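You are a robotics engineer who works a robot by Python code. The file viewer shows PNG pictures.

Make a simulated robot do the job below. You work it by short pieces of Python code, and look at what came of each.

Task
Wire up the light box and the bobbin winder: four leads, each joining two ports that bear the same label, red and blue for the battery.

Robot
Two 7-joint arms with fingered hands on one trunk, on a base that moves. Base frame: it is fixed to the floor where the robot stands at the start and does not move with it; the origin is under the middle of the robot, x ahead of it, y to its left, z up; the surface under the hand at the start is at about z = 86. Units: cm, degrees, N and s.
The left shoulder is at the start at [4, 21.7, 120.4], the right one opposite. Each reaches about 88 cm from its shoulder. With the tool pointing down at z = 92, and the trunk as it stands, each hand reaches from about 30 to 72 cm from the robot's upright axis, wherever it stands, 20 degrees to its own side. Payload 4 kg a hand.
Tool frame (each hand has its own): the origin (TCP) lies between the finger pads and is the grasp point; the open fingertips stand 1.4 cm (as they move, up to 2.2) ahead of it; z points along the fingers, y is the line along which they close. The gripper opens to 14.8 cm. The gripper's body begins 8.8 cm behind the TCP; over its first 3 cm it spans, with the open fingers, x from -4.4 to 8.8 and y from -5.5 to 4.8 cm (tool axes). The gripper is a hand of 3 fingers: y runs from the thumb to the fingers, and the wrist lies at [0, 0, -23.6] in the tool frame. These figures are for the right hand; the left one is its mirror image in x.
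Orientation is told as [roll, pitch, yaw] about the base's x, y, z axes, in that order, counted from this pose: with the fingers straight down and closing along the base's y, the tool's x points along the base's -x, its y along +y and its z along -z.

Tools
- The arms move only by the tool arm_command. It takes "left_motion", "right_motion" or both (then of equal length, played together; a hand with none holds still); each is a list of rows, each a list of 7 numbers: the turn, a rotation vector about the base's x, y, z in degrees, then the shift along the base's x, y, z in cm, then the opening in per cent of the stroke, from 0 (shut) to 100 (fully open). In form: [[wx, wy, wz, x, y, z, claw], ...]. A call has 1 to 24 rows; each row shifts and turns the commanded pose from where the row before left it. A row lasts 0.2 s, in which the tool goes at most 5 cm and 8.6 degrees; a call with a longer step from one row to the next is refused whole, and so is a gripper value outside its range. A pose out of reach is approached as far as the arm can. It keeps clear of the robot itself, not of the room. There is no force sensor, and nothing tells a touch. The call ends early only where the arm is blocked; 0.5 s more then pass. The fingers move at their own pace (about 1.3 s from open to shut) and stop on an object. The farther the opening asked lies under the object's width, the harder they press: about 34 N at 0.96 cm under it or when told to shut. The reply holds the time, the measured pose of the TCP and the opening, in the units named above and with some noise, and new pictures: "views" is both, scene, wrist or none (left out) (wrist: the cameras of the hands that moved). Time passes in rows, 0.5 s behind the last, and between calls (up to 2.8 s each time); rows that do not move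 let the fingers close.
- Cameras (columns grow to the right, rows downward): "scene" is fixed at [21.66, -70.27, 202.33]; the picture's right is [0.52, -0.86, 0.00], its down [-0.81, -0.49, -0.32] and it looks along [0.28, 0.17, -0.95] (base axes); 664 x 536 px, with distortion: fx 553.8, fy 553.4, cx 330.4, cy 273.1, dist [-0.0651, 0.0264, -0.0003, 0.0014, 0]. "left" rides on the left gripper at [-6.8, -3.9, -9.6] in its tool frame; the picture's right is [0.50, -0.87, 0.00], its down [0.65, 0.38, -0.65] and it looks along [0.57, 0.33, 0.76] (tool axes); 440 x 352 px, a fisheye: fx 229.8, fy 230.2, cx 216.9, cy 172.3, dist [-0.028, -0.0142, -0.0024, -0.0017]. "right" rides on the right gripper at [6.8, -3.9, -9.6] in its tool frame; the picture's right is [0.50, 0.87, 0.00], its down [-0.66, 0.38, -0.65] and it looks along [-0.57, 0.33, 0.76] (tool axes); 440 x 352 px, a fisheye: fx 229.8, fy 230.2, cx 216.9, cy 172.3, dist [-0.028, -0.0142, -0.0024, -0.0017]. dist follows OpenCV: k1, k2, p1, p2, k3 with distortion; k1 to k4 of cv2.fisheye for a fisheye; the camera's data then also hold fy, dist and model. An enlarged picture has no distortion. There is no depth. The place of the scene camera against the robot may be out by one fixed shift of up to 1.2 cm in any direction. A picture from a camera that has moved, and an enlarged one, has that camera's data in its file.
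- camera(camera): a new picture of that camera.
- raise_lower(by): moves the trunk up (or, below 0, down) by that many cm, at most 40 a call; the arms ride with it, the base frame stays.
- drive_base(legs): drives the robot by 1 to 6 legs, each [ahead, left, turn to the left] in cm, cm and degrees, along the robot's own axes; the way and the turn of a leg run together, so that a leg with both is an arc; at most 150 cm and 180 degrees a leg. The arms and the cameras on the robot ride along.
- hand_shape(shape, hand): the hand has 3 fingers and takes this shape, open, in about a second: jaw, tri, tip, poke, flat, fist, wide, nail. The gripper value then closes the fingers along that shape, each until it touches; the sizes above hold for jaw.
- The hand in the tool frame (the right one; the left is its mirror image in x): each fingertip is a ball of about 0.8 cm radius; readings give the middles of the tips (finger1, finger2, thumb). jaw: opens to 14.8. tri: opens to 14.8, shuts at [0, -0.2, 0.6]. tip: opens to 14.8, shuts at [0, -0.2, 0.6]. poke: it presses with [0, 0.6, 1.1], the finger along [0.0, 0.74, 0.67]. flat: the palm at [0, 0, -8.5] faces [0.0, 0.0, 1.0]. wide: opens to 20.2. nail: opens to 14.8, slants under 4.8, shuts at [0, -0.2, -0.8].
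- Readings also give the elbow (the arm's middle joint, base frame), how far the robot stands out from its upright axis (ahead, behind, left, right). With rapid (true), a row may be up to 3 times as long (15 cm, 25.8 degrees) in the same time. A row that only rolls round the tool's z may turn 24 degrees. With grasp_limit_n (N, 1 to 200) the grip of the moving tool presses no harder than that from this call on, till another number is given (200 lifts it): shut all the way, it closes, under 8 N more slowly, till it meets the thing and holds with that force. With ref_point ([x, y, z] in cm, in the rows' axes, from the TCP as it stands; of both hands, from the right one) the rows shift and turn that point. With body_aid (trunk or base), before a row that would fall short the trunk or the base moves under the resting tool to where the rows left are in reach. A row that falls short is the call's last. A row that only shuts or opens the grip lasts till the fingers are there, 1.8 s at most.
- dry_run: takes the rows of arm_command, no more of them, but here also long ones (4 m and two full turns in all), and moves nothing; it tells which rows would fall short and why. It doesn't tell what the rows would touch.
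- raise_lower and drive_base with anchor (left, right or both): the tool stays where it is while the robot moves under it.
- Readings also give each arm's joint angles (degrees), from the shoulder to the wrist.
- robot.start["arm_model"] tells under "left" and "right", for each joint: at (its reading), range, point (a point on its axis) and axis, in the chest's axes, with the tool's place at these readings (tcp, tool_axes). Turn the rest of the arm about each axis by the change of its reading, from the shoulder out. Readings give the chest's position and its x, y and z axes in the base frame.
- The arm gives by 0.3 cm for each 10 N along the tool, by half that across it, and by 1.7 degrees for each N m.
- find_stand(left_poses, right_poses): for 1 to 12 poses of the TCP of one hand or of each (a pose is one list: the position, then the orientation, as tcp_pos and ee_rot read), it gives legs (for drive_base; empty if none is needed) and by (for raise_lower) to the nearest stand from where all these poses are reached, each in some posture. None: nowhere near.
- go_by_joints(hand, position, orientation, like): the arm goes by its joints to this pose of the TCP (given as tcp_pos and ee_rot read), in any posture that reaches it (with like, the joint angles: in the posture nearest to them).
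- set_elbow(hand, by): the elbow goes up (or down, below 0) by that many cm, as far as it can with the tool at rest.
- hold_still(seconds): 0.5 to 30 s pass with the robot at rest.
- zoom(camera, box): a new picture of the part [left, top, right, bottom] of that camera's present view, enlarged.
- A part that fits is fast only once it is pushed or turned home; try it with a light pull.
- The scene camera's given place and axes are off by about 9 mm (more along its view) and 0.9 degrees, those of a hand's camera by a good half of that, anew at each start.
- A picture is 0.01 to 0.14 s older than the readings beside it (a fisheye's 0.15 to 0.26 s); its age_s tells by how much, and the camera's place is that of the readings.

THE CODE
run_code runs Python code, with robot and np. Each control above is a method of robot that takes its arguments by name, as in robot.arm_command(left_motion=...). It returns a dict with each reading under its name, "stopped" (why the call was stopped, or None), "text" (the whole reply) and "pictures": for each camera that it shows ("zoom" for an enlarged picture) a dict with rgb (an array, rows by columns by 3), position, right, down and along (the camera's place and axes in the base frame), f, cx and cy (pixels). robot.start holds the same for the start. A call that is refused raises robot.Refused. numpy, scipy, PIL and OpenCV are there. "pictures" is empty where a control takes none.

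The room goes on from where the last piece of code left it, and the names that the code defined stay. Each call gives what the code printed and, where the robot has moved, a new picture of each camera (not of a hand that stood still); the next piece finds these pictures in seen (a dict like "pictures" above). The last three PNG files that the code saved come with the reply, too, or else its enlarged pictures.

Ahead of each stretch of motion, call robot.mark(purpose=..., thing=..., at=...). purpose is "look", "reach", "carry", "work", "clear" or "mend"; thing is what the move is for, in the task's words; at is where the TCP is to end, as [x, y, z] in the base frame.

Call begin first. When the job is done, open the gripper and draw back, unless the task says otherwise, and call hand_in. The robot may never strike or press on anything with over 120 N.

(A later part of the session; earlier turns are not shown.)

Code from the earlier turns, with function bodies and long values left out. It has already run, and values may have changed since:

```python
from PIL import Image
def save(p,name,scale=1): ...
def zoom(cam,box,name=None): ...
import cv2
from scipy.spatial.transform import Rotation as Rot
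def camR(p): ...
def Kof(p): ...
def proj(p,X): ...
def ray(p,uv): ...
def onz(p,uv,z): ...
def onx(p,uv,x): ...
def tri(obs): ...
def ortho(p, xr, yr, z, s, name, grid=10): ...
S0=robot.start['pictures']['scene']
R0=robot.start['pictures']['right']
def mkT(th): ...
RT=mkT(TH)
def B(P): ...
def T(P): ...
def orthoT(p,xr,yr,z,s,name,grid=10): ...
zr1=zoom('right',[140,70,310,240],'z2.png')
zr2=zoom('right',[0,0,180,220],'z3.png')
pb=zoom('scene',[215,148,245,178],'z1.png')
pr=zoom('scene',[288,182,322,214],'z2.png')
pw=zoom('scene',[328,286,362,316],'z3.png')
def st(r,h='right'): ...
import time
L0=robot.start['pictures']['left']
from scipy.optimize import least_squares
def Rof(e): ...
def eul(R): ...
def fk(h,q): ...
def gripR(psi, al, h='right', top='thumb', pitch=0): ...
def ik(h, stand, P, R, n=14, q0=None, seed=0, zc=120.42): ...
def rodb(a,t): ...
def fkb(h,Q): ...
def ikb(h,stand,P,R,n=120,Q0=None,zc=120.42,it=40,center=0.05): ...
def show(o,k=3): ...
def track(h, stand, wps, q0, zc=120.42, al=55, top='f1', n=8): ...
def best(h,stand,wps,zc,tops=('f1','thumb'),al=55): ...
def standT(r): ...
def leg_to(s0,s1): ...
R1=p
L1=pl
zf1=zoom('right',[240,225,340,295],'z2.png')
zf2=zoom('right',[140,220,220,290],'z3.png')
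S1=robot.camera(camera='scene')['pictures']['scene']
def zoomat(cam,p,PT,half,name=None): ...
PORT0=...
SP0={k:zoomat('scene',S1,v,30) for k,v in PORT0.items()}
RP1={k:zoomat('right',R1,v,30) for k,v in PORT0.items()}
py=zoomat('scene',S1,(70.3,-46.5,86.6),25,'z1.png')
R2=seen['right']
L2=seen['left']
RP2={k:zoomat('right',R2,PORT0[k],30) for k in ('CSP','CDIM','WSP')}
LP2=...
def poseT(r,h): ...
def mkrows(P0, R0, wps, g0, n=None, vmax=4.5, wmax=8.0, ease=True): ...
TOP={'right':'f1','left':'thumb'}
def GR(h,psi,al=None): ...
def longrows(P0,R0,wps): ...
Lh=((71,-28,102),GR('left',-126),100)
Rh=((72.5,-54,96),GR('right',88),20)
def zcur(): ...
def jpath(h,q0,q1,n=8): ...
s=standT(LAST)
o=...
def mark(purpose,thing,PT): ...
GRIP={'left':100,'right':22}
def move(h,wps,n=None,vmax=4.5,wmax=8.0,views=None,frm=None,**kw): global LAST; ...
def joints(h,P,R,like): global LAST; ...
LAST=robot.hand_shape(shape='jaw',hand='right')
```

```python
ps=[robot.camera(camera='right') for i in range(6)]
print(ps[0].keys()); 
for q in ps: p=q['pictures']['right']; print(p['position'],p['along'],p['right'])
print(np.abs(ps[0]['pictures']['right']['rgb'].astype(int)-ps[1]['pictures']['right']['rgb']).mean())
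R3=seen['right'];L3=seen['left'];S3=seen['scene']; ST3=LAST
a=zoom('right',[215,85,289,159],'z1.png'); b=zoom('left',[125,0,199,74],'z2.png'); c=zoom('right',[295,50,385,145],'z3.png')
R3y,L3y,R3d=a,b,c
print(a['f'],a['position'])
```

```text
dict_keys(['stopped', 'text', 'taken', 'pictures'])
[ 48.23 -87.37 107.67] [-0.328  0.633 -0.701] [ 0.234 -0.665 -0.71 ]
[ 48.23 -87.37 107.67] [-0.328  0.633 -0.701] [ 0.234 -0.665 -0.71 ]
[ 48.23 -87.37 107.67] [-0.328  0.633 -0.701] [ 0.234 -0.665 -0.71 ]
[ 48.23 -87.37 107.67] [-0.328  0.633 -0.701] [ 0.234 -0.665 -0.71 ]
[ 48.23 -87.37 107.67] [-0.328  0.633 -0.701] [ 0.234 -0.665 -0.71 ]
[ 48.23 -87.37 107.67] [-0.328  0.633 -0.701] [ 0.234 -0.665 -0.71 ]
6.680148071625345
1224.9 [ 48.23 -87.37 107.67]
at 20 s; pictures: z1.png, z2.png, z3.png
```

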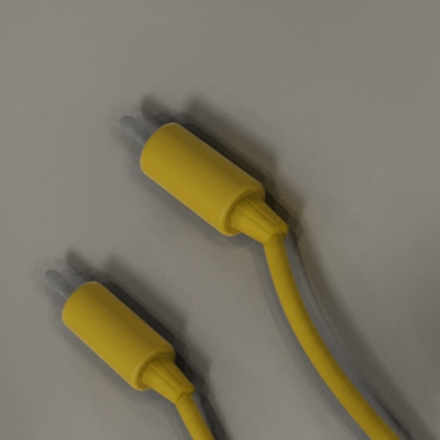

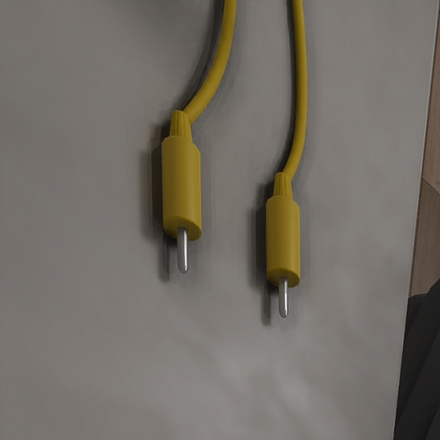

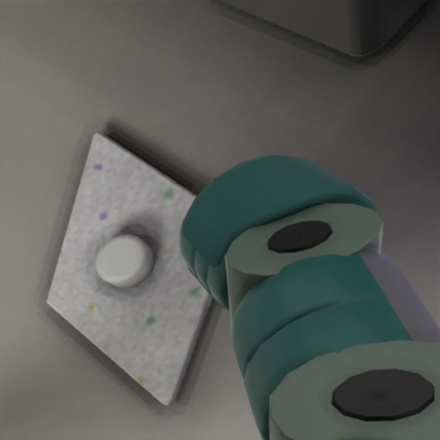

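```python
CAL={c:np.zeros(6) for c in ('scene','left','right')}
def tag(p,cam,sid): p['cam']=cam;p['sid']=sid;return p
def camT(p,cal=None,d=None):
    # corrected camera pose in table axes: position, rows right/down/along
    c=CAL[p['cam']] if cal is None else cal
    if '_R' not in p:
        U,_,Vt=np.linalg.svd(camR(p)); p['_R']=U@Vt
    Rn=p['_R']@RT; o=T(p['position'])+Rn.T@c[:3]; R=Rot.from_rotvec(np.radians(c[3:])).as_matrix().T@Rn
    if d is not None: o=o+d[:3]; R=R@Rot.from_rotvec(np.radians(d[3:])).as_matrix().T
    return o,R
def pj(p,X,cam=None):
    o,R=camT(p) if cam is None else cam
    q={k:p[k] for k in ('f','cx','cy','fy','dist','model') if k in p}; q.update(position=o,right=R[0],down=R[1],along=R[2]); return proj(q,X)
def rayT(p,uv):
    o,R=camT(p); q={k:p[k] for k in ('f','cx','cy','fy','dist','model') if k in p}; q.update(position=o,right=R[0],down=R[1],along=R[2]); return o,ray(q,uv)
def hit(p,uv,ax,val):
    o,d=rayT(p,uv); return o+d*(val-o[ax])/d[ax]
def rect(p,C,u,v,half,s):
    n=int(2*half*s); a=(np.arange(n)-(n-1)/2)/s; uu,vv=np.meshgrid(a,a)
    X=np.array(C)+uu.reshape(-1,1)*np.array(u)+vv.reshape(-1,1)*np.array(v); uv=pj(p,X).astype(np.float32)
    return cv2.remap(p['rgb'],uv[:,0].reshape(n,n),uv[:,1].reshape(n,n),cv2.INTER_CUBIC),X.reshape(n,n,3)
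def findport(p,C,rh,half=2.0,s=50):
    im,X=rect(p,C,(0,-1,0),(0,0,-1),half,s); g=im.astype(np.float32).mean(2)
    m=int((rh+0.2)*s); yy,xx=np.mgrid[-m:m+1,-m:m+1]; rr=np.hypot(xx,yy)/s
    t=np.where(rr<rh,-0.6,np.where(rr<rh+0.055,1.0,0.)).astype(np.float32); t=cv2.GaussianBlur(t,(0,0),0.025*s)
    c=cv2.matchTemplate(g,t,cv2.TM_CCOEFF_NORMED); i,j=np.unravel_index(c[1:-1,1:-1].argmax(),c[1:-1,1:-1].shape); i+=1;j+=1
    di=0.5*(c[i-1,j]-c[i+1,j])/(c[i-1,j]-2*c[i,j]+c[i+1,j]); dj=0.5*(c[i,j-1]-c[i,j+1])/(c[i,j-1]-2*c[i,j]+c[i,j+1])
    P=X[i+m,j+m]+np.array([0,-dj,-di])/s; im=im.copy(); cv2.drawMarker(im,(j+m,i+m),(0,255,0),cv2.MARKER_CROSS,6)
    return pj(p,P)[0],P,float(c[i,j]),im
def montage(ims,name,w=5,size=200,labels=None):
    rows=(len(ims)+w-1)//w; M=np.zeros((rows*size,w*size,3),np.uint8)
    for k,im in enumerate(ims):
        t=cv2.resize(im,(size,size),interpolation=cv2.INTER_CUBIC).copy()
        if labels: cv2.putText(t,str(labels[k]),(2,12),0,0.4,(0,255,255),1)
        M[k//w*size:(k//w+1)*size,k%w*size:(k%w+1)*size]=t
    Image.fromarray(M).save(name)
RH={k:(0.29 if k[1] in '12' else 0.19) for k in PORT0}
for p in [S0,S1,S3,py,pw,pr,pb]+list(SP0.values()): tag(p,'scene',None)
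for p in [R0,zr1,zr2]: tag(p,'right','R0')
for p in [R1,zf1,zf2]+list(RP1.values()): tag(p,'right','R1')
for p in [R2]+list(RP2.values()): tag(p,'right','R2')
for p in [L2]+list(LP2.values()): tag(p,'left','L2')
for p in [R3,R3y,R3d]: tag(p,'right','R3')
for p in [L3,L3y]: tag(p,'left','L3')
tag(L1,'left','L1');tag(L0,'left','L0')
R3w=tag(zoomat('right',R3,(69.3,-31,86.6),36),'right','R3'); L3w=tag(zoomat('left',L3,(69.3,-31,86.6),36),'left','L3')
R3p={k:tag(zoomat('right',R3,PORT0[k],30),'right','R3') for k in ('B12','W24')}
cands=[(k,p) for D in (SP0,RP1,RP2,R3p) for k,p in D.items()]+[('WSP',LP2['WSP']),('W24',LP2['W24']),('CSP',LP2['WSP']),('LDIM',zr1)]
ims=[];lab=[];PO=[]
for k,p in cands:
    uv,P,sc,im=findport(p,PORT0[k],RH[k],half=2.5 if p['cam']!='scene' else 1.5); ims.append(im);lab.append('%d %s %s %.2f'%(len(PO),k,p['sid'],sc));PO.append((k,p,uv,P,sc))
montage(ims,'m.png',w=7,size=180,labels=lab)
for i,o in enumerate(PO): print(i,o[0],o[1]['sid'],o[3],round(o[4],2))
```

```text
code22:28: RuntimeWarning: invalid value encountered in scalar divide
  di=0.5*(c[i-1,j]-c[i+1,j])/(c[i-1,j]-2*c[i,j]+c[i+1,j]); dj=0.5*(c[i,j-1]-c[i,j+1])/(c[i,j-1]-2*c[i,j]+c[i,j+1])
0 LDIM None [ 85.    -25.499  88.243] 0.6
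1 L12 None [ 85.    -33.636  88.057] 0.67
2 B24 None [ 86.4   -44.086  88.334] 0.6
3 B12 None [ 86.4   -51.198  88.149] 0.61
4 W24 None [ 86.4   -60.896  88.012] 0.65
5 WSP None [ 86.4   -69.116  87.858] 0.57
6 CSP None [ 86.3   -79.134  87.981] 0.59
7 CDIM None [ 86.3   -86.756  87.847] 0.6
8 LDIM R1 [ 85.    -24.996  89.888] 0.38
9 L12 R1 [ 85.    -32.841  88.767] 0.38
10 B24 R1 [ 86.4   -42.037  86.786] 0.63
11 B12 R1 [ 86.4   -49.348  86.862] 0.73
12 W24 R1 [ 86.4   -59.531  87.345] 0.4
13 WSP R1 [ 86.4   -69.506  88.891] 0.32
14 CSP R1 [ 86.3   -77.691  87.327] 0.7
15 CDIM R1 [ 86.3   -85.346  87.439] 0.71
16 CSP R2 [ 86.3   -80.949  90.432] 0.41
17 CDIM R2 [ 86.3   -84.89   88.263] 0.29
18 WSP R2 [ 86.4   -67.092  88.377] 0.3
19 B12 R3 [ 86.4   -50.134  87.974] 0.37
20 W24 R3 [ 86.4  -61.23  87.98] 0.37
21 WSP L2 [ 86.4   -68.066  87.198] 0.33
22 W24 L2 [ 86.4   -62.096  86.907] 0.47
23 CSP L2 [86.3  nan  nan] 0.0
24 LDIM R0 [ 85.    -25.388  86.932] 0.31
at 20 s; pictures: m.png
```

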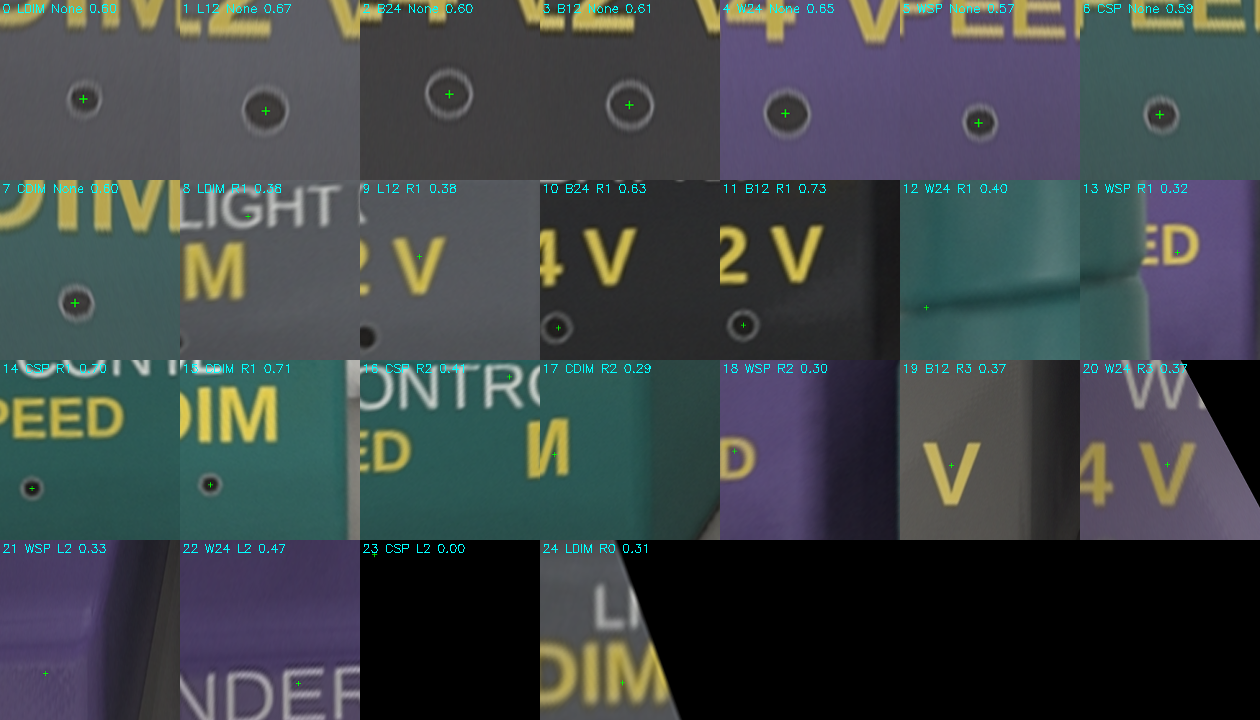

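```python
OBS=[]  # (name,pic,uv,sigma_px)
for i in (0,1,2,3,4,5,6,7,10,11,14,15): OBS.append((PO[i][0],PO[i][1],PO[i][2],1.0))
ROUGH=[('WSP',LP2['WSP'],(269,302),2),('LDIM',zf1,(315,171),2),('L12',zf1,(245,163),2),('LDIM',zr1,(19,249),2),
('yA',py,(437,243),3),('yB',py,(293,378),3),('yA',LP2['Y'],(231,255),3),('yB',LP2['Y'],(327,302),3),('yA',R3y,(202,178),3),('yB',R3y,(118,335),3),('yA',L3y,(181,187),3),('yB',L3y,(283,242),3),('yA',zf1,(160,63),2),('yB',zf1,(172,38),2),
('w1',pw,(470,272),3),('w2',pw,(187,277),3),('w1',zr1,(79,107),2),('w2',zr1,(129,104),2),('w1',zf1,(320,73),2),('w2',zf1,(363,54),2)]
PT={k:np.array(v,float) for k,v in PORT0.items()}; PT.update(yA=np.array([72.4,-46.8,86.6]),yB=np.array([68.4,-47.2,86.6]),w1=np.array([71.2,-31.7,86.6]),w2=np.array([67.8,-29.5,86.6]))
def ba0(obs):
    names=sorted({o[0] for o in obs}); cs=['scene','left','right']
    x0=np.r_[np.concatenate([CAL[c] for c in cs]),np.concatenate([PT[n] for n in names])]
    def f(x):
        cal={c:x[6*i:6*i+6] for i,c in enumerate(cs)}; P=dict(zip(names,x[18:].reshape(-1,3))); r=[]
        for n,p,uv,s in obs: r+=list((pj(p,P[n],camT(p,cal[p['cam']]))[0]-uv)/np.hypot(s,p['f']*0.001))
        for c in cs: r+=list(cal[c]/(np.array([.9,.9,1.1,.6,.6,.6]) if c=='scene' else np.array([.3,.3,.4,.35,.35,.35])))
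        return np.array(r)
    o=least_squares(f,x0,loss='soft_l1')
    for i,c in enumerate(cs): CAL[c]=o.x[6*i:6*i+6]; print(c,CAL[c])
    for n,v in zip(names,o.x[18:].reshape(-1,3)): PT[n]=v; print(n,v)
    print(np.round(o.fun,1))
ba0(OBS+ROUGH)
```

```text
scene [-0.244  0.236  1.288 -0.255 -0.605 -0.716]
left [ 0.055 -0.512 -0.265  0.43   0.071  0.097]
right [-0.063  0.569  0.288 -0.32  -0.06  -0.045]
B12 [ 84.616 -50.438  88.907]
B24 [ 84.577 -43.435  88.86 ]
CDIM [ 84.829 -85.098  89.291]
CSP [ 84.784 -77.708  89.209]
L12 [ 83.034 -33.201  88.616]
LDIM [ 82.994 -25.258  88.686]
W24 [ 79.493 -59.301 104.825]
WSP [ 84.504 -67.865  89.81 ]
w1 [ 69.606 -31.436  86.429]
w2 [ 66.228 -29.199  86.397]
yA [ 70.899 -46.58   86.393]
yB [ 67.061 -47.12   86.415]
[ 0.4  0.2 -0.3 -0.1 -0.2 -0.1 -0.1 -0.  -0.   0.   0.  -0.  -0.1 -0.1
 -0.  -0.  -0.2  0.1 -0.1  0.  -0.1  0.  -0.   0.   0.   0.   0.3 -0.
 -0.5  0.2  0.4  0.1  0.2  0.1  0.4 -0.1 -0.  -0.3  0.2  0.1 -0.1  0.1
  0.  -0.  -0.1 -0.1  0.  -0.1  0.9 -0.2  0.5 -0.3  0.   0.1 -0.4  0.1
 -0.1  0.2 -0.2  0.3  0.1 -0.1 -0.4  0.  -0.3  0.3  1.2 -0.4 -1.  -1.2
  0.2 -1.7 -0.7  1.2  0.2  0.3 -0.2  1.9  0.7 -0.9 -0.2 -0.1]
at 20 s; pictures: none, as the robot has not moved
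```

```python
from scipy.ndimage import map_coordinates,gaussian_filter,gaussian_filter1d
DIMS=np.array([0.63,2.7])  # body radius, length
_an=np.linspace(0,2*np.pi,72,endpoint=False)
def axisof(x): a,b=np.radians(x[3]),np.radians(x[4]); return np.array([np.cos(a)*np.cos(b),np.sin(a)*np.cos(b),np.sin(b)])
def rings(x,prof):
    d=axisof(x); u=np.cross(d,[0,0,1.]);u/=np.linalg.norm(u);v=np.cross(u,d); c=np.outer(np.cos(_an),u)+np.outer(np.sin(_an),v)
    return np.vstack([x[:3]+d*s+c*r for s,r in prof])
def bodypts(x,D=None):
    r,L=DIMS if D is None else D; e=0.05
    return rings(x,[(-L/2,r-e),(-L/2+e,r),(L/2-e,r),(L/2,r-e)])
PIN={'y':(0.175,1.45),'w':(0.175,1.45),'r':(0.275,1.0),'b':(0.275,1.0)}
def pinpts(x,col): r,l=PIN[col];L=DIMS[1]; return rings(x,[(L/2,r),(L/2+l-r,r),(L/2+l-0.3*r,0.7*r),(L/2+l,0.01)])
def bootpts(x): L=DIMS[1]; return rings(x,[(-L/2,0.42),(-L/2-1.0,0.3)])
def hull(uv): return cv2.convexHull(uv.astype(np.float32)).reshape(-1,2)
def score(rgb,col):
    a=rgb.astype(np.float32); R_,G_,B_=a[...,0],a[...,1],a[...,2]; s=a.sum(-1)+20
    return {'y':(R_+G_-2*B_)/s,'r':(2*R_-G_-B_)/s,'b':(2*B_-R_-G_)/s,'t':(G_+B_-2*R_)/s,'w':s/400}[col]
def edges(p,uvs,col,k,excl=(),nsamp=90,sel=None):
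    H=hull(uvs).astype(float); Hc=np.vstack([H,H[:1]]); c=np.r_[0,np.cumsum(np.linalg.norm(np.diff(Hc,axis=0),axis=1))]
    s=np.linspace(0,c[-1],nsamp,endpoint=False); idx=np.searchsorted(c,s,side='right')-1
    P=np.c_[np.interp(s,c,Hc[:,0]),np.interp(s,c,Hc[:,1])]; tg=np.diff(Hc,axis=0)[idx]; N=np.c_[tg[:,1],-tg[:,0]]/np.linalg.norm(tg,axis=1)[:,None]
    N*=np.sign(((P-H.mean(0))*N).sum(1))[:,None]
    img=gaussian_filter(p['rgb'].astype(np.float32),(0.7,0.7,0)); t=np.arange(-k-2,k+2.01,0.25); out=[]; h,w=img.shape[:2]
    for q,n in zip(P,N):
        if any(cv2.pointPolygonTest(e,(float(q[0]),float(q[1])),True)>-3 for e in excl): continue
        if sel is not None and not sel(q,n): continue
        L=q+t[:,None]*n
        if L.min()<1 or L[:,0].max()>w-2 or L[:,1].max()>h-2: continue
        cl=np.stack([map_coordinates(img[...,i],[L[:,1],L[:,0]],order=1) for i in range(3)],-1)
        if col=='w': g=np.abs(gaussian_filter1d(cl.mean(1),3,order=1))*4; thr=2.5
        else: g=-gaussian_filter1d(score(cl,col),3,order=1)*4; thr=0.03
        j=np.argmax(g[8:-8])+8
        if g[j]<thr or j in (8,len(t)-9): continue
        if col!='t' and score(cl[min(j+12,len(t)-1)],'t')>0.17 and col!='b': continue
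        if col=='b' and (cl[min(j+12,len(t)-1)][1]-cl[min(j+12,len(t)-1)][0])>0.3*cl[min(j+12,len(t)-1)][1] : continue
        dj=0.5*(g[j-1]-g[j+1])/(g[j-1]-2*g[j]+g[j+1]-1e-12)
        out.append(np.r_[q+(t[j]+0.25*dj)*n,n])
    return np.array(out).reshape(-1,4)
def plugedges(p,x,col,k): return edges(p,pj(p,bodypts(x)),col,k,[hull(pj(p,bootpts(x))),hull(pj(p,pinpts(x,col)))])
def supp(uv,E): return (uv@E[:,2:].T).max(0)-(E[:,:2]*E[:,2:]).sum(1)
def drawplug(p,x,col,E=None,pad=40,extra=()):
    im=p['rgb'].copy(); S=2; im=cv2.resize(im,None,fx=S,fy=S,interpolation=cv2.INTER_CUBIC); al=[]
    for pts in (bodypts(x),pinpts(x,col),bootpts(x)):
        H=hull(pj(p,pts)); al.append(H); cv2.polylines(im,[np.round(((H+.5)*S-.5)*16).astype(np.int32)],True,(0,255,0),1,cv2.LINE_AA,4)
    if E is not None:
        for e in E: cv2.circle(im,tuple(np.round((e[:2]+.5)*S-.5).astype(int).tolist()),1,(255,0,255),-1)
    al=np.vstack(al)*S; c=(al.min(0)+al.max(0))/2; hf=int((al.max(0)-al.min(0)).max()/2+pad)
    return cv2.getRectSubPix(im,(2*hf,2*hf),(float(c[0]),float(c[1])))
PL={'yA':np.r_[PT['yA'],87,0],'yB':np.r_[PT['yB'],87,0],'w1':np.r_[PT['w1'],-126,0],'w2':np.r_[PT['w2'],-125,0]}
PV=[(n,p) for n in ('yA','yB') for p in (py,LP2['Y'],R3y,L3y)]+[(n,p) for n in ('w1','w2') for p in (pw,LP2['W'],R3w,L3w,zr1)]
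ims=[drawplug(p,PL[n],n[0],plugedges(p,PL[n],n[0],7)) for n,p in PV]
montage(ims,'m.png',w=6,size=220,labels=[n+' '+str(p['sid']) for n,p in PV])
PT['W24']=np.array([84.6,-60,89.0]);PT['WSP']=np.array([84.6,-67.9,89.0])
ims=[];lab=[];PO=[]
for k,p in cands:
    uv,P,sc,im=findport(p,PT[k],RH[k],half=1.5); ims.append(im);lab.append('%d %s %s %.2f'%(len(PO),k,p['sid'],sc));PO.append((k,p,uv,P,sc))
montage(ims,'m2.png',w=9,size=130,labels=lab)
```

```text
at 20 s; pictures: m.png, m2.png
```

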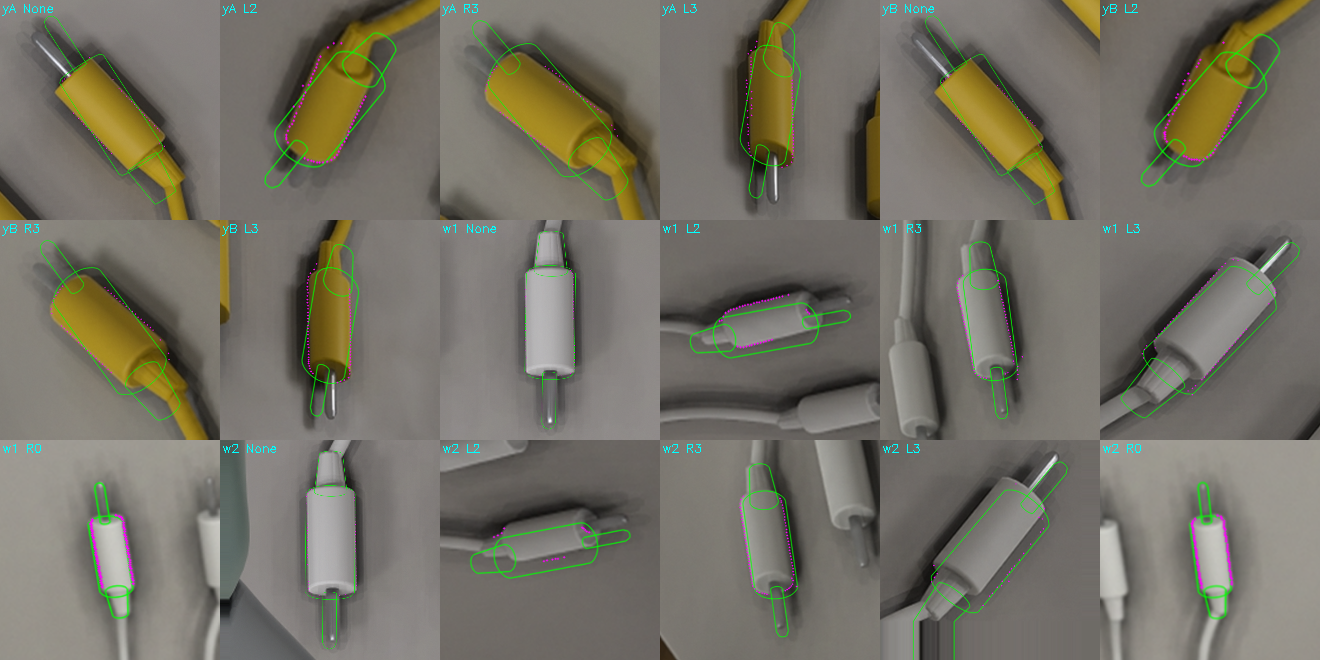

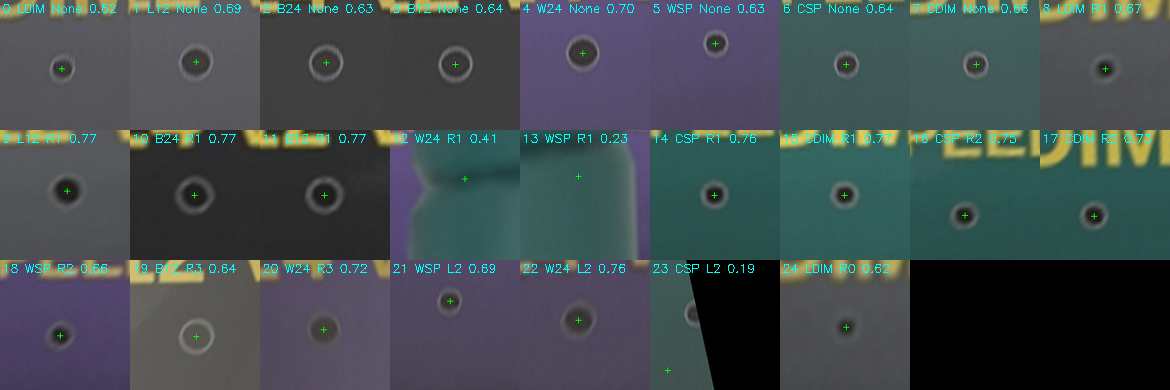

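```python
FR=[tag(zoom('right',b),'right','R3') for b in ([30,60,130,170],[320,60,420,170],[182,205,262,285])]
FL=[tag(zoom('left',b),'left','L3') for b in ([25,80,125,190],[300,80,400,190],[170,215,250,295])]
FS=[tag(zoom('scene',b),'scene',None) for b in ([300,195,405,290],[400,330,505,435])]
def tipsT(r,h): P,R=poseT(r,h); return np.array(r[h+'_fingertips'])@R.T+P
_sp=np.random.default_rng(0).normal(size=(1500,3));_sp/=np.linalg.norm(_sp,axis=1)[:,None]
def drawtips(p,tips,rad=0.8):
    im=p['rgb'].copy()
    for t in tips:
        H=hull(pj(p,t+_sp*rad))
        if np.abs(H).max()<5000: cv2.polylines(im,[np.round(H*16).astype(np.int32)],True,(0,255,0),1,cv2.LINE_AA,4)
    return im
montage([drawtips(p,tipsT(ST3,'right')) for p in FR]+[drawtips(p,tipsT(ST3,'left')) for p in FL],'m.png',w=3,size=440)
Image.fromarray(np.hstack([drawtips(FS[0],tipsT(ST3,'left')),drawtips(FS[1],tipsT(ST3,'right'))])).save('m2.png')
```

```text
at 20 s; pictures: m.png, m2.png
```

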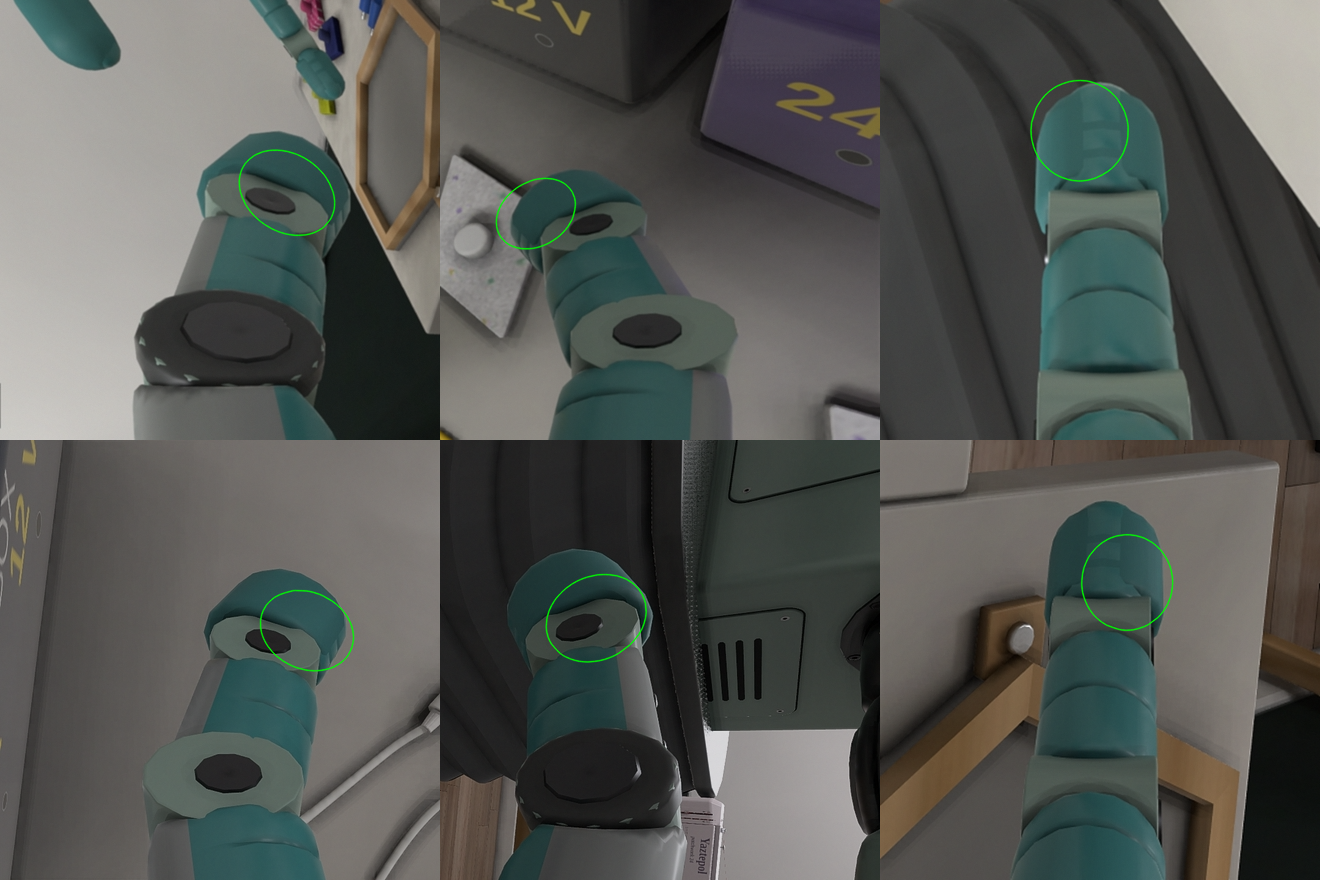

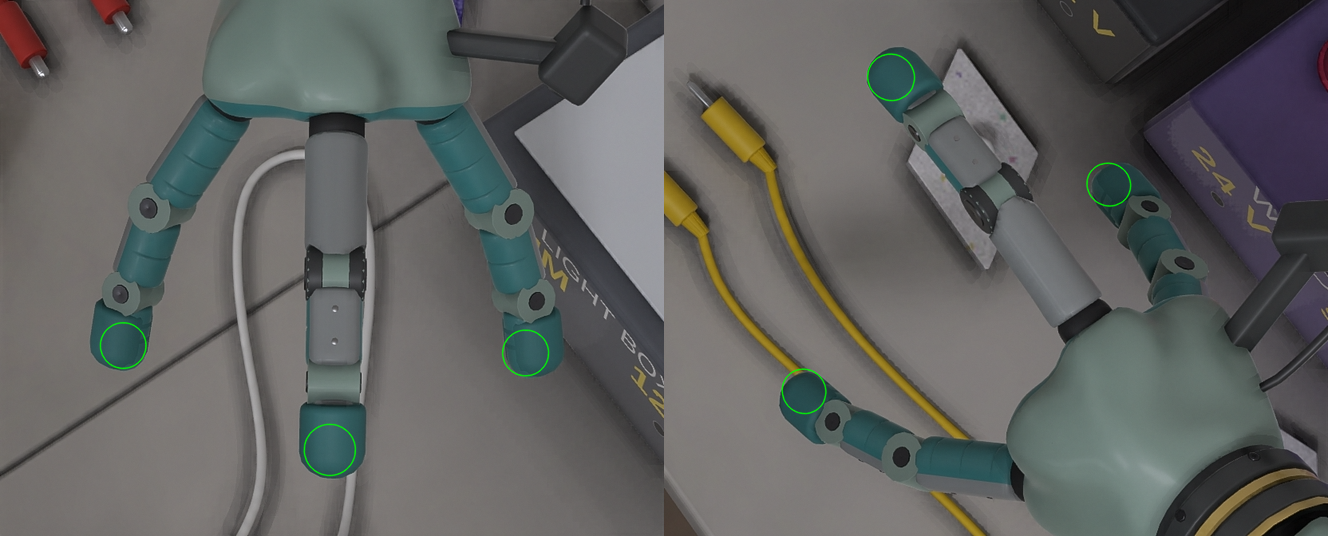

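```python
def blob(p,uv,rad=70,tol=14):
    im=cv2.GaussianBlur(p['rgb'],(0,0),1.0); m=np.zeros((im.shape[0]+2,im.shape[1]+2),np.uint8)
    cv2.floodFill(im.copy(),m,(int(uv[0]),int(uv[1])),0,(tol,)*3,(tol,)*3,cv2.FLOODFILL_MASK_ONLY|cv2.FLOODFILL_FIXED_RANGE|4)
    ys,xs=np.nonzero(m[1:-1,1:-1]); H=cv2.convexHull(np.c_[xs,ys].astype(np.float32)); M=cv2.moments(H); c=np.array([M['m10'],M['m01']])/max(M['m00'],1e-6)
    return c if np.linalg.norm(c-uv)<4 else np.array(uv,float)
CAPS=[] # (hand,state,finger,which,pic,uv,sig)
for h,k,w,p,uv in (('right',2,0,FR[0],(270,200)),('right',0,0,FR[1],(150,224)),('right',0,1,FR[1],(206,330)),('left',0,0,FL[0],(268,201)),('left',0,1,FL[0],(228,333)),('left',2,0,FL[1],(139,187)),
   ('left',1,0,FS[0],(120,294)),('left',1,1,FS[0],(149,208)),('left',0,0,FS[0],(537,301)),('left',0,1,FS[0],(513,214)),('right',0,0,FS[1],(486,207)),('right',0,1,FS[1],(520,263)),('right',1,0,FS[1],(168,422)),('right',1,1,FS[1],(237,456))):
    c=blob(p,np.array(uv,float),tol=25); CAPS.append((h,k,w,p,c)); print(h,k,w,c)
CAPS+=[('right',2,2,FR[0],np.array([236,332.])),('left',2,2,FL[1],np.array([152,336.]))]
CAPG=np.array([8.2,-1.0,0.85,7.0,-3.8,0.95,1.0])
def capT(h,k,w,g,p,pose):
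    tip=np.array(ST3[h+'_fingertips'][k]); a=np.radians([30,150,-90][k]); e=np.array([np.cos(a)*(1 if h=='right' else -1),np.sin(a),0]); t=np.cross([0,0,1],e)
    sag=tip-(e*8.19+[0,0,0.61]); r,z,wd=(g[:3] if w==0 else g[3:6]); wd=g[6] if w==2 else wd
    P,R=pose; c=e*r+[0,0,z]+sag*(0.8 if w==0 else .5); sg=np.sign((R.T@(T(p['position'])-P)-c)@t)
    return P+R@(c+sg*wd*t)
PORTOBS=[(PO[i][0],PO[i][1],PO[i][2]) for i in range(25) if i not in (12,13,23)]
for n in ('yA','yB'): PL[n][3]=96
DIMS[:]=(0.6,2.62)
STN={}
def ba(pv,k,capw=0.04,verbose=True):
    global CAPG
    Es=[plugedges(p,PL[n],n[0],k) for n,p in pv]
    pn=sorted({o[0] for o in PORTOBS}); ln=sorted({n for n,p in pv}); cs=['scene','left','right']
    sids=sorted({p['sid'] for p in [o[1] for o in PORTOBS]+[p for n,p in pv] if p['sid']})
    x0=np.r_[np.concatenate([CAL[c] for c in cs]),np.concatenate([PT[n] for n in pn]),np.concatenate([PL[n] for n in ln]),np.concatenate([STN.get(s,np.zeros(6)) for s in sids]),DIMS,CAPG]
    def un(x):
        i=18;cal={c:x[6*j:6*j+6] for j,c in enumerate(cs)}
        P=dict(zip(pn,x[i:i+3*len(pn)].reshape(-1,3)));i+=3*len(pn)
        L=dict(zip(ln,x[i:i+5*len(ln)].reshape(-1,5)));i+=5*len(ln)
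        S=dict(zip(sids,x[i:i+6*len(sids)].reshape(-1,6)));i+=6*len(sids)
        return cal,P,L,S,x[i:i+2],x[i+2:]
    pose3={h:poseT(ST3,h) for h in ('left','right')}
    def f(x,parts=False):
        cal,P,L,S,D,g=un(x); cache={}
        def cm(p,noise=True):
            key=(p['cam'],p['sid'],noise)
            if key not in cache: cache[key]=camT(p,cal[p['cam']],S.get(p['sid']) if noise else None)
            return cache[key]
        r1=np.concatenate([(pj(p,P[n],cm(p))[0]-uv)/np.hypot(0.7,p['f']*0.0002) for n,p,uv in PORTOBS])
        bp={n:bodypts(L[n],D) for n in ln}
        r2=[supp(pj(p,bp[n],cm(p)),E)/(4.0 if n[0]!='w' else 7.0) for (n,p),E in zip(pv,Es)]
        r3=[]
        for h,k_,w,p,uv in CAPS:
            X=capT(h,k_,w,g,p,pose3[h]); c=cm(p,False); r3.append((pj(p,X,c)[0]-uv)/(p['f']*(capw if p['cam']!='scene' else 0.07)/np.linalg.norm(X-c[0])))
        r4=[cal[c]/(np.array([.9,.9,1.1,.6,.6,.6]) if c=='scene' else np.array([.3,.3,.4,.35,.35,.35])) for c in cs]
        r5=[S[s]/np.array([.04,.04,.04,.06,.06,.06]) for s in sids]
        zs=np.array([L[n][2] for n in ln]); r6=np.r_[(zs-zs.mean())/0.03,[L[n][4]/1.0 for n in ln]]
        if parts: return r1,r2,r3,r5,r6
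        return np.concatenate([r1]+r2+r3+r4+r5+[r6])
    o=least_squares(f,x0,loss='soft_l1',max_nfev=12)
    cal,P,L,S,D,g=un(o.x); CAL.update({c:v.copy() for c,v in cal.items()});PT.update(P);PL.update(L);STN.update(S);DIMS[:]=D;CAPG=g
    if verbose:
        r1,r2,r3,r5,r6=f(o.x,True); sd=np.sqrt(np.diag(np.linalg.inv(o.jac.T@o.jac)))
        for j,c in enumerate(cs): print(c,CAL[c],sd[6*j:6*j+6])
        for n in pn: print(n,PT[n])
        for n in ln: print(n,PL[n])
        print('dims',DIMS,'caps',CAPG); print('ports',np.round(r1,1)); print('sil',[(len(e),round(float(np.median(np.abs(e))),2)) for e in r2 if len(e)]); print('caps',np.round(np.ravel(r3),1)); print(dict(zip(sids,np.round(r5,1))))
t=time.time()
ba(PV,12,verbose=False); ba(PV,7,verbose=False); ba(PV,4); print(time.time()-t)
montage([drawplug(p,PL[n],n[0],plugedges(p,PL[n],n[0],4)) for n,p in PV],'m.png',w=6,size=220,labels=[n+' '+str(p['sid']) for n,p in PV])
```

```text
right 2 0 [269.968 200.951]
right 0 0 [150.408 224.338]
right 0 1 [206.817 331.084]
left 0 0 [267.648 201.023]
left 0 1 [227.87  333.256]
left 2 0 [138.302 187.18 ]
left 1 0 [120.19 293.78]
left 1 1 [148.317 207.681]
left 0 0 [536.278 300.76 ]
left 0 1 [512.971 213.733]
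right 0 0 [485.345 205.714]
right 0 1 [520.073 262.616]
right 1 0 [168.066 421.207]
right 1 1 [236.983 456.518]
scene [ 0.16  -0.64   1.722 -0.673 -0.87  -0.616] [0.392 0.438 0.259 0.233 0.206 0.076]
left [ 0.646 -0.259 -0.751  0.007 -0.35   0.111] [0.032 0.05  0.096 0.091 0.102 0.1  ]
right [-0.647  0.439  0.416 -0.51   0.599  0.102] [0.03  0.057 0.081 0.093 0.069 0.075]
B12 [ 84.393 -50.293  89.066]
B24 [ 84.333 -43.329  89.103]
CDIM [ 84.732 -84.874  89.145]
CSP [ 84.664 -77.49   89.129]
L12 [ 82.731 -33.196  89.076]
LDIM [ 82.664 -25.247  89.038]
W24 [ 84.491 -59.732  89.102]
WSP [ 84.554 -67.708  89.158]
w1 [  69.44   -31.347   86.66  -126.203   -0.495]
w2 [  66.143  -29.125   86.608 -125.341    0.1  ]
yA [ 70.704 -46.392  86.605  96.214  -0.134]
yB [ 66.891 -46.938  86.614  97.945   0.111]
dims [0.602 2.594] caps [ 7.781 -1.539  0.871  6.529 -4.854  1.118  1.135]
ports [-0.4  0.1 -0.2 -0.1 -0.1 -0.1  0.2  0.5 -0.2 -0.2 -0.1 -0.1  0.2  0.2
 -0.   0.1 -0.9  0.  -0.4  0.1 -0.2  0.1  0.3 -0.4  0.6 -0.   0.3  0.
 -0.1 -0.  -0.2  0.1  0.1  0.1 -0.2 -0.3  0.3 -0.   0.1 -0.1  0.3  0.2
  0.1  1.1]
sil [(72, 0.21), (67, 0.13), (69, 0.21), (71, 0.17), (72, 0.13), (68, 0.14), (72, 0.09), (71, 0.07), (74, 0.17), (68, 0.11), (71, 0.17), (68, 0.17), (60, 0.06), (74, 0.13), (68, 0.06), (70, 0.05), (72, 0.08), (60, 0.06)]
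caps [ 0.5  0.4  1.  -1.5 -1.1 -0.6 -0.2  0.1  0.2  0.4 -0.4  0.4  0.4  0.3
 -0.2 -0.7 -0.1  0.2  0.5 -0.8 -0.4  0.1 -0.4  0.2  0.2  0.1  0.4 -0.2
 -0.3  0.6  0.9 -1.1]
{'L2': array([-0. , -0.4, -0.2, -0.4,  0.1, -0.1]), 'L3': array([ 0.3,  0.2, -0.3,  0.2, -0.3, -0.1]), 'R0': array([-0.2,  0.7,  0.2,  0.8,  0. ,  0.4]), 'R1': array([ 0.2,  0.2, -0.7, -0.3,  1.3, -0.2]), 'R2': array([ 0.2, -0.2,  0.2, -0. , -0.5, -0.5]), 'R3': array([-0.3, -0.3,  1.8, -0.1,  0.3,  0.1])}
7.521778345108032
at 20 s; pictures: m.png
```

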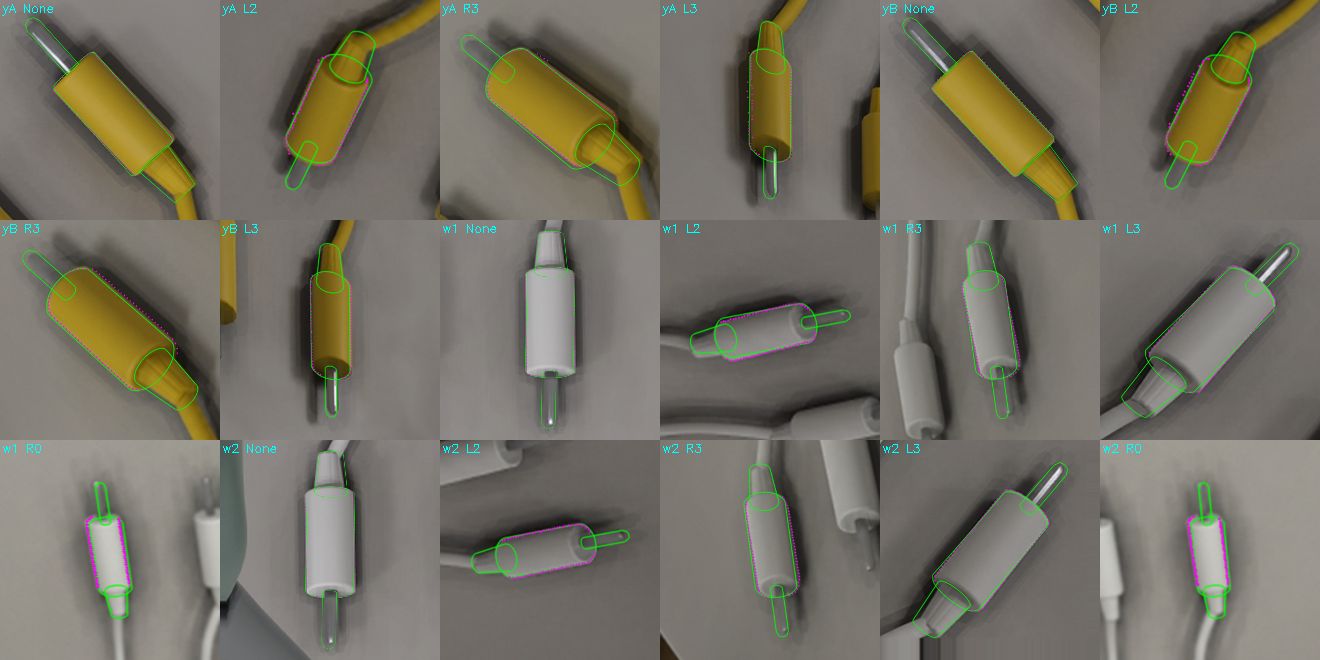

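```python
ZT=86.02; NORM=0.55
def graspose(h,x,tipz,back=0.7,al=None,tip=(0,0.85,0.6)):
    R=GR(h,x[3],al); d=axisof(np.r_[x[:4],0]); c=np.array([x[0],x[1],tipz])-d*back
    return c-R@np.array(tip),R
P,R=graspose('right',PL['yA'],ZT+2.6); print(P)
mark('reach','yellow lead',P-[0,0,1.6])
P0,_=poseT(LAST,'right'); GRIP['right']=20
move('right',[(P0*0.35+P*0.65+[0,0,1.5],R,20),(P,R,20)],n=8,views='wrist')
print(tipsT(LAST,'right'))
SID=[10]
def full(cam):
    return tag(robot.camera(camera=cam)['pictures'][cam],cam,None if cam=='scene' else cam[0].upper()+str(LAST['time_s']))
def zat(cam,PTb,half,name=None,base=None):
    p=full(cam) if base is None else base; u=pj(p,PTb)[0]; H,W=p['rgb'].shape[:2]
    u=np.clip(u,[half,half],[W-half,H-half])
    return tag(zoom(cam,[int(u[0]-half),int(u[1]-half),int(u[0]+half),int(u[1]+half)],name),cam,p['sid'])
a=zat('right',PL['yA'][:3],70,'z1.png'); b=zat('left',PL['yA'][:3]+[0,-2,2],40,'z2.png'); c=zat('scene',PL['yA'][:3]+[0,-3,2],40,'z3.png')
```

```text
[ 70.78  -47.092  89.66 ]
t 21.9 stopped None right tcp [46.03, -71.6, 89.39] T [ 70.845 -47.184  89.39 ] rot [-55.0, -0.3, 162.6] w 3.07
   tips [[1.51, 0.82, 0.47], [-1.56, 0.87, 0.39], [0.03, -2.26, 0.55]] q [71.6, 10.3, -94.5, 84.6, -73.2, 50.7, -76.2] elbow [ 55.715 -88.136 108.19 ]
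   err [ 0.065 -0.091 -0.27 ] [-0.032  0.298 -0.014]
[[ 72.351 -47.106  88.441]
 [ 69.309 -47.531  88.462]
 [ 70.694 -45.443  90.926]]
at 22 s; pictures: scene, right, z1.png, z2.png, z3.png
```

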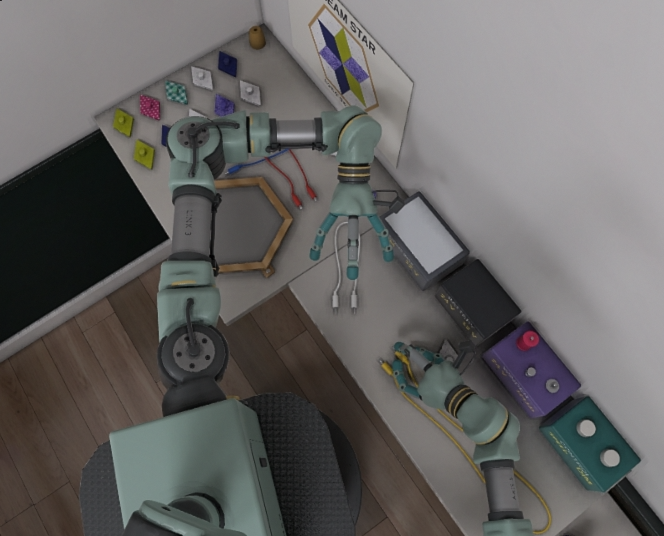

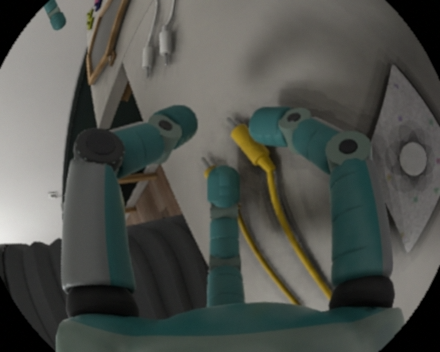

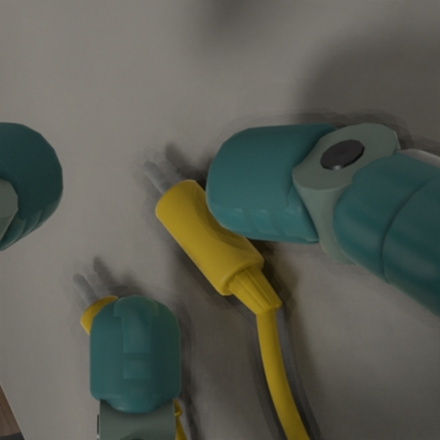

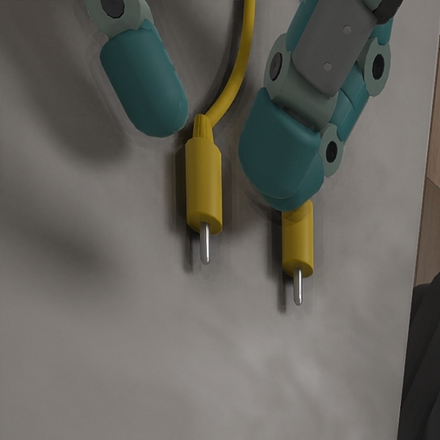

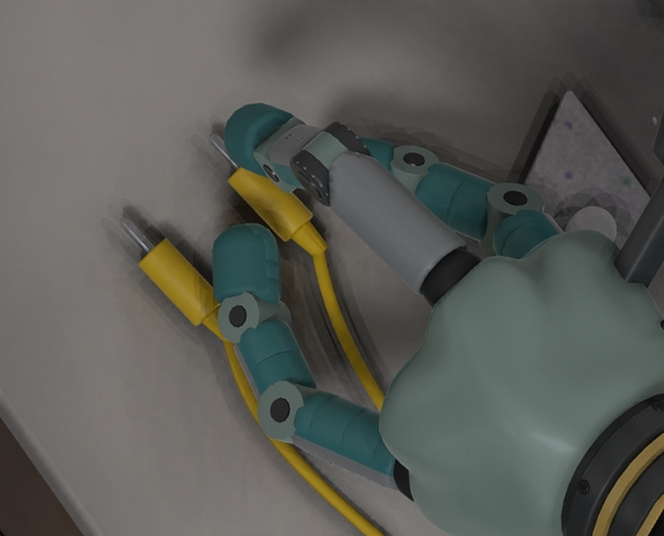

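```python
LAST=robot.hold_still(seconds=0.5); st(LAST); print(tipsT(LAST,'right'))
for p in (a,b,c): p['sid']=None if p['cam']=='scene' else p['sid']
montage([drawtips(p,tipsT(LAST,'right')) for p in (a,b)]+[drawtips(c,tipsT(LAST,'right'))[:,64:600]],'m.png',w=3,size=440)
E=plugedges(a,PL['yA'],'y',8); print(len(E),np.round(supp(pj(a,bodypts(PL['yA'])),E),1))
```

```text
t 22.4 stopped None right tcp [46.04, -71.59, 89.42] T [ 70.85 -47.17  89.42] rot [-55.0, -0.3, 162.6] w 2.95
   tips [[2.0, 1.08, 0.63], [-1.91, 1.11, 0.67], [-0.03, -2.29, 0.67]] q [71.6, 10.3, -94.4, 84.6, -73.2, 50.7, -76.2] elbow [ 55.508 -87.986 108.21 ]
[[ 72.843 -47.058  88.164]
 [ 68.954 -47.465  88.136]
 [ 70.627 -45.321  90.912]]
60 [-7.3 -6.7  1.7  3.7  4.1  3.7  3.7  3.6  3.5  3.3  3.3  3.2  3.1  3.
  2.9  2.7  2.7  2.5  2.5  2.4  2.9  2.8  2.9  3.1  3.   3.1  3.4  3.2
  3.3  3.1  3.1  3.6  3.9  3.4  2.8  2.5  1.9 -0.1 -0.6 -1.1 -1.1 -1.3
 -1.6 -5.8 -6.1 -5.9 -3.3 -1.   1.5  3.2  4.5  5.5  6.1  5.  -4.  -4.
 -4.2 -4.3 -4.3 -4.4]
at 22 s; pictures: scene, m.png
```

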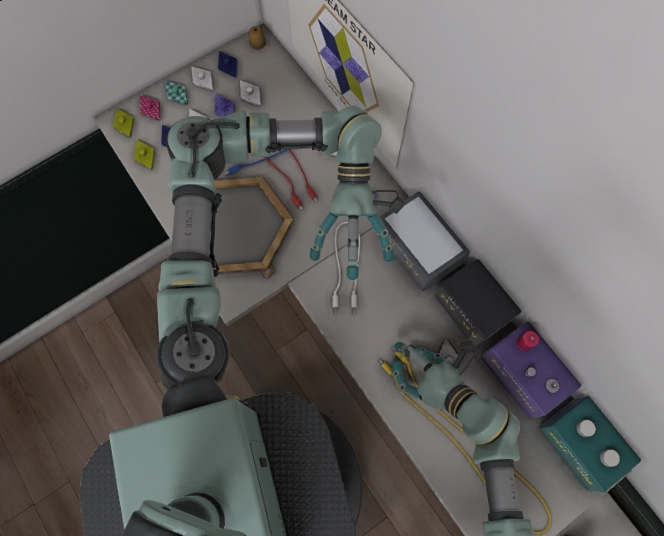

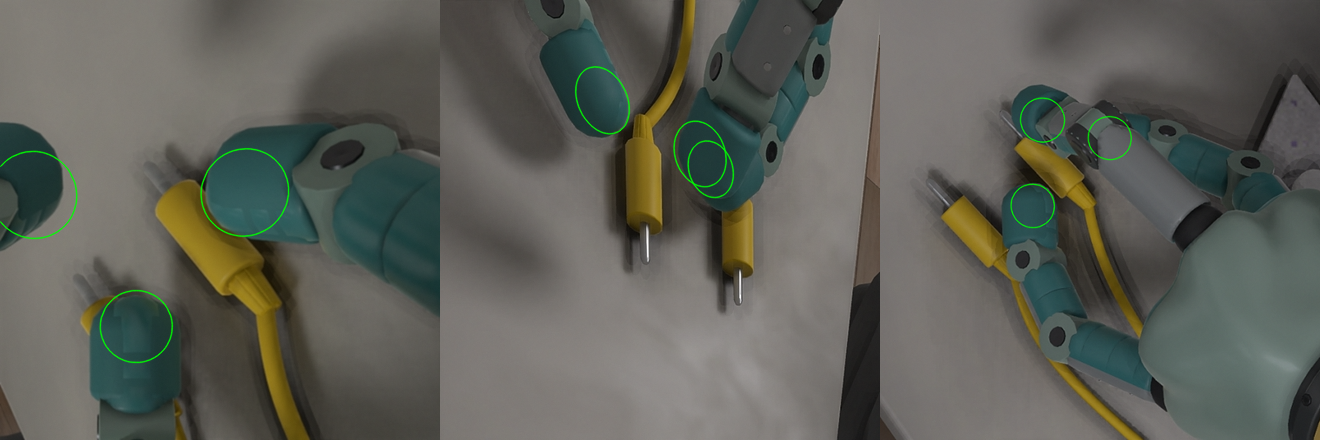

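```python
a=zat('right',PL['yA'][:3],60); b=zat('left',PL['yA'][:3]+[0,-2,2],40); c=zat('scene',PL['yA'][:3]+[0,-3,2],40)
montage([drawtips(p,tipsT(LAST,'right')) for p in (a,b)]+[drawtips(c,tipsT(LAST,'right'))[:,64:600]],'m.png',w=3,size=440)
def fitplug(views,x0,col,ks=(10,5,3),prior=(1,1,1,10,10),xp=None,name='m2.png'):
    x=np.array(x0,float); xp=x.copy() if xp is None else xp
    for k in ks:
        Es=[plugedges(p,x,col,k) for p in views]
        def f(y):
            bp=bodypts(y); return np.concatenate([supp(pj(p,bp),E)/3 for p,E in zip(views,Es) if len(E)]+[(y-xp)/np.array(prior)])
        o=least_squares(f,x,loss='cauchy',f_scale=0.5 if k<6 else 1.5); x=o.x
    sd=np.sqrt(np.diag(np.linalg.inv(o.jac.T@o.jac)))
    print('plug',x,'sd',sd,[(len(E),round(float(np.median(np.abs(supp(pj(p,bodypts(x)),E)))),2)) for p,E in zip(views,Es) if len(E)])
    if name: montage([drawplug(p,x,col,E) for p,E in zip(views,Es)],name,w=len(views),size=420)
    return x
x=fitplug([a],PL['yA'],'y'); print(x-PL['yA'])
x=fitplug([a],PL['yA'],'y',prior=(1,1,.03,10,.3)); print(x-PL['yA'])
```

```text
plug [ 70.828 -46.446  86.674  96.751  -0.622] sd [0.104 0.096 0.169 2.706 4.335] [(50, 0.34)]
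[ 0.124 -0.054  0.069  0.537 -0.488]
plug [ 70.788 -46.405  86.605  96.713  -0.134] sd [0.022 0.029 0.03  0.658 0.299] [(50, 0.33)]
[ 0.085 -0.013  0.     0.5   -0.   ]
at 22 s; pictures: m.png, m2.png
```

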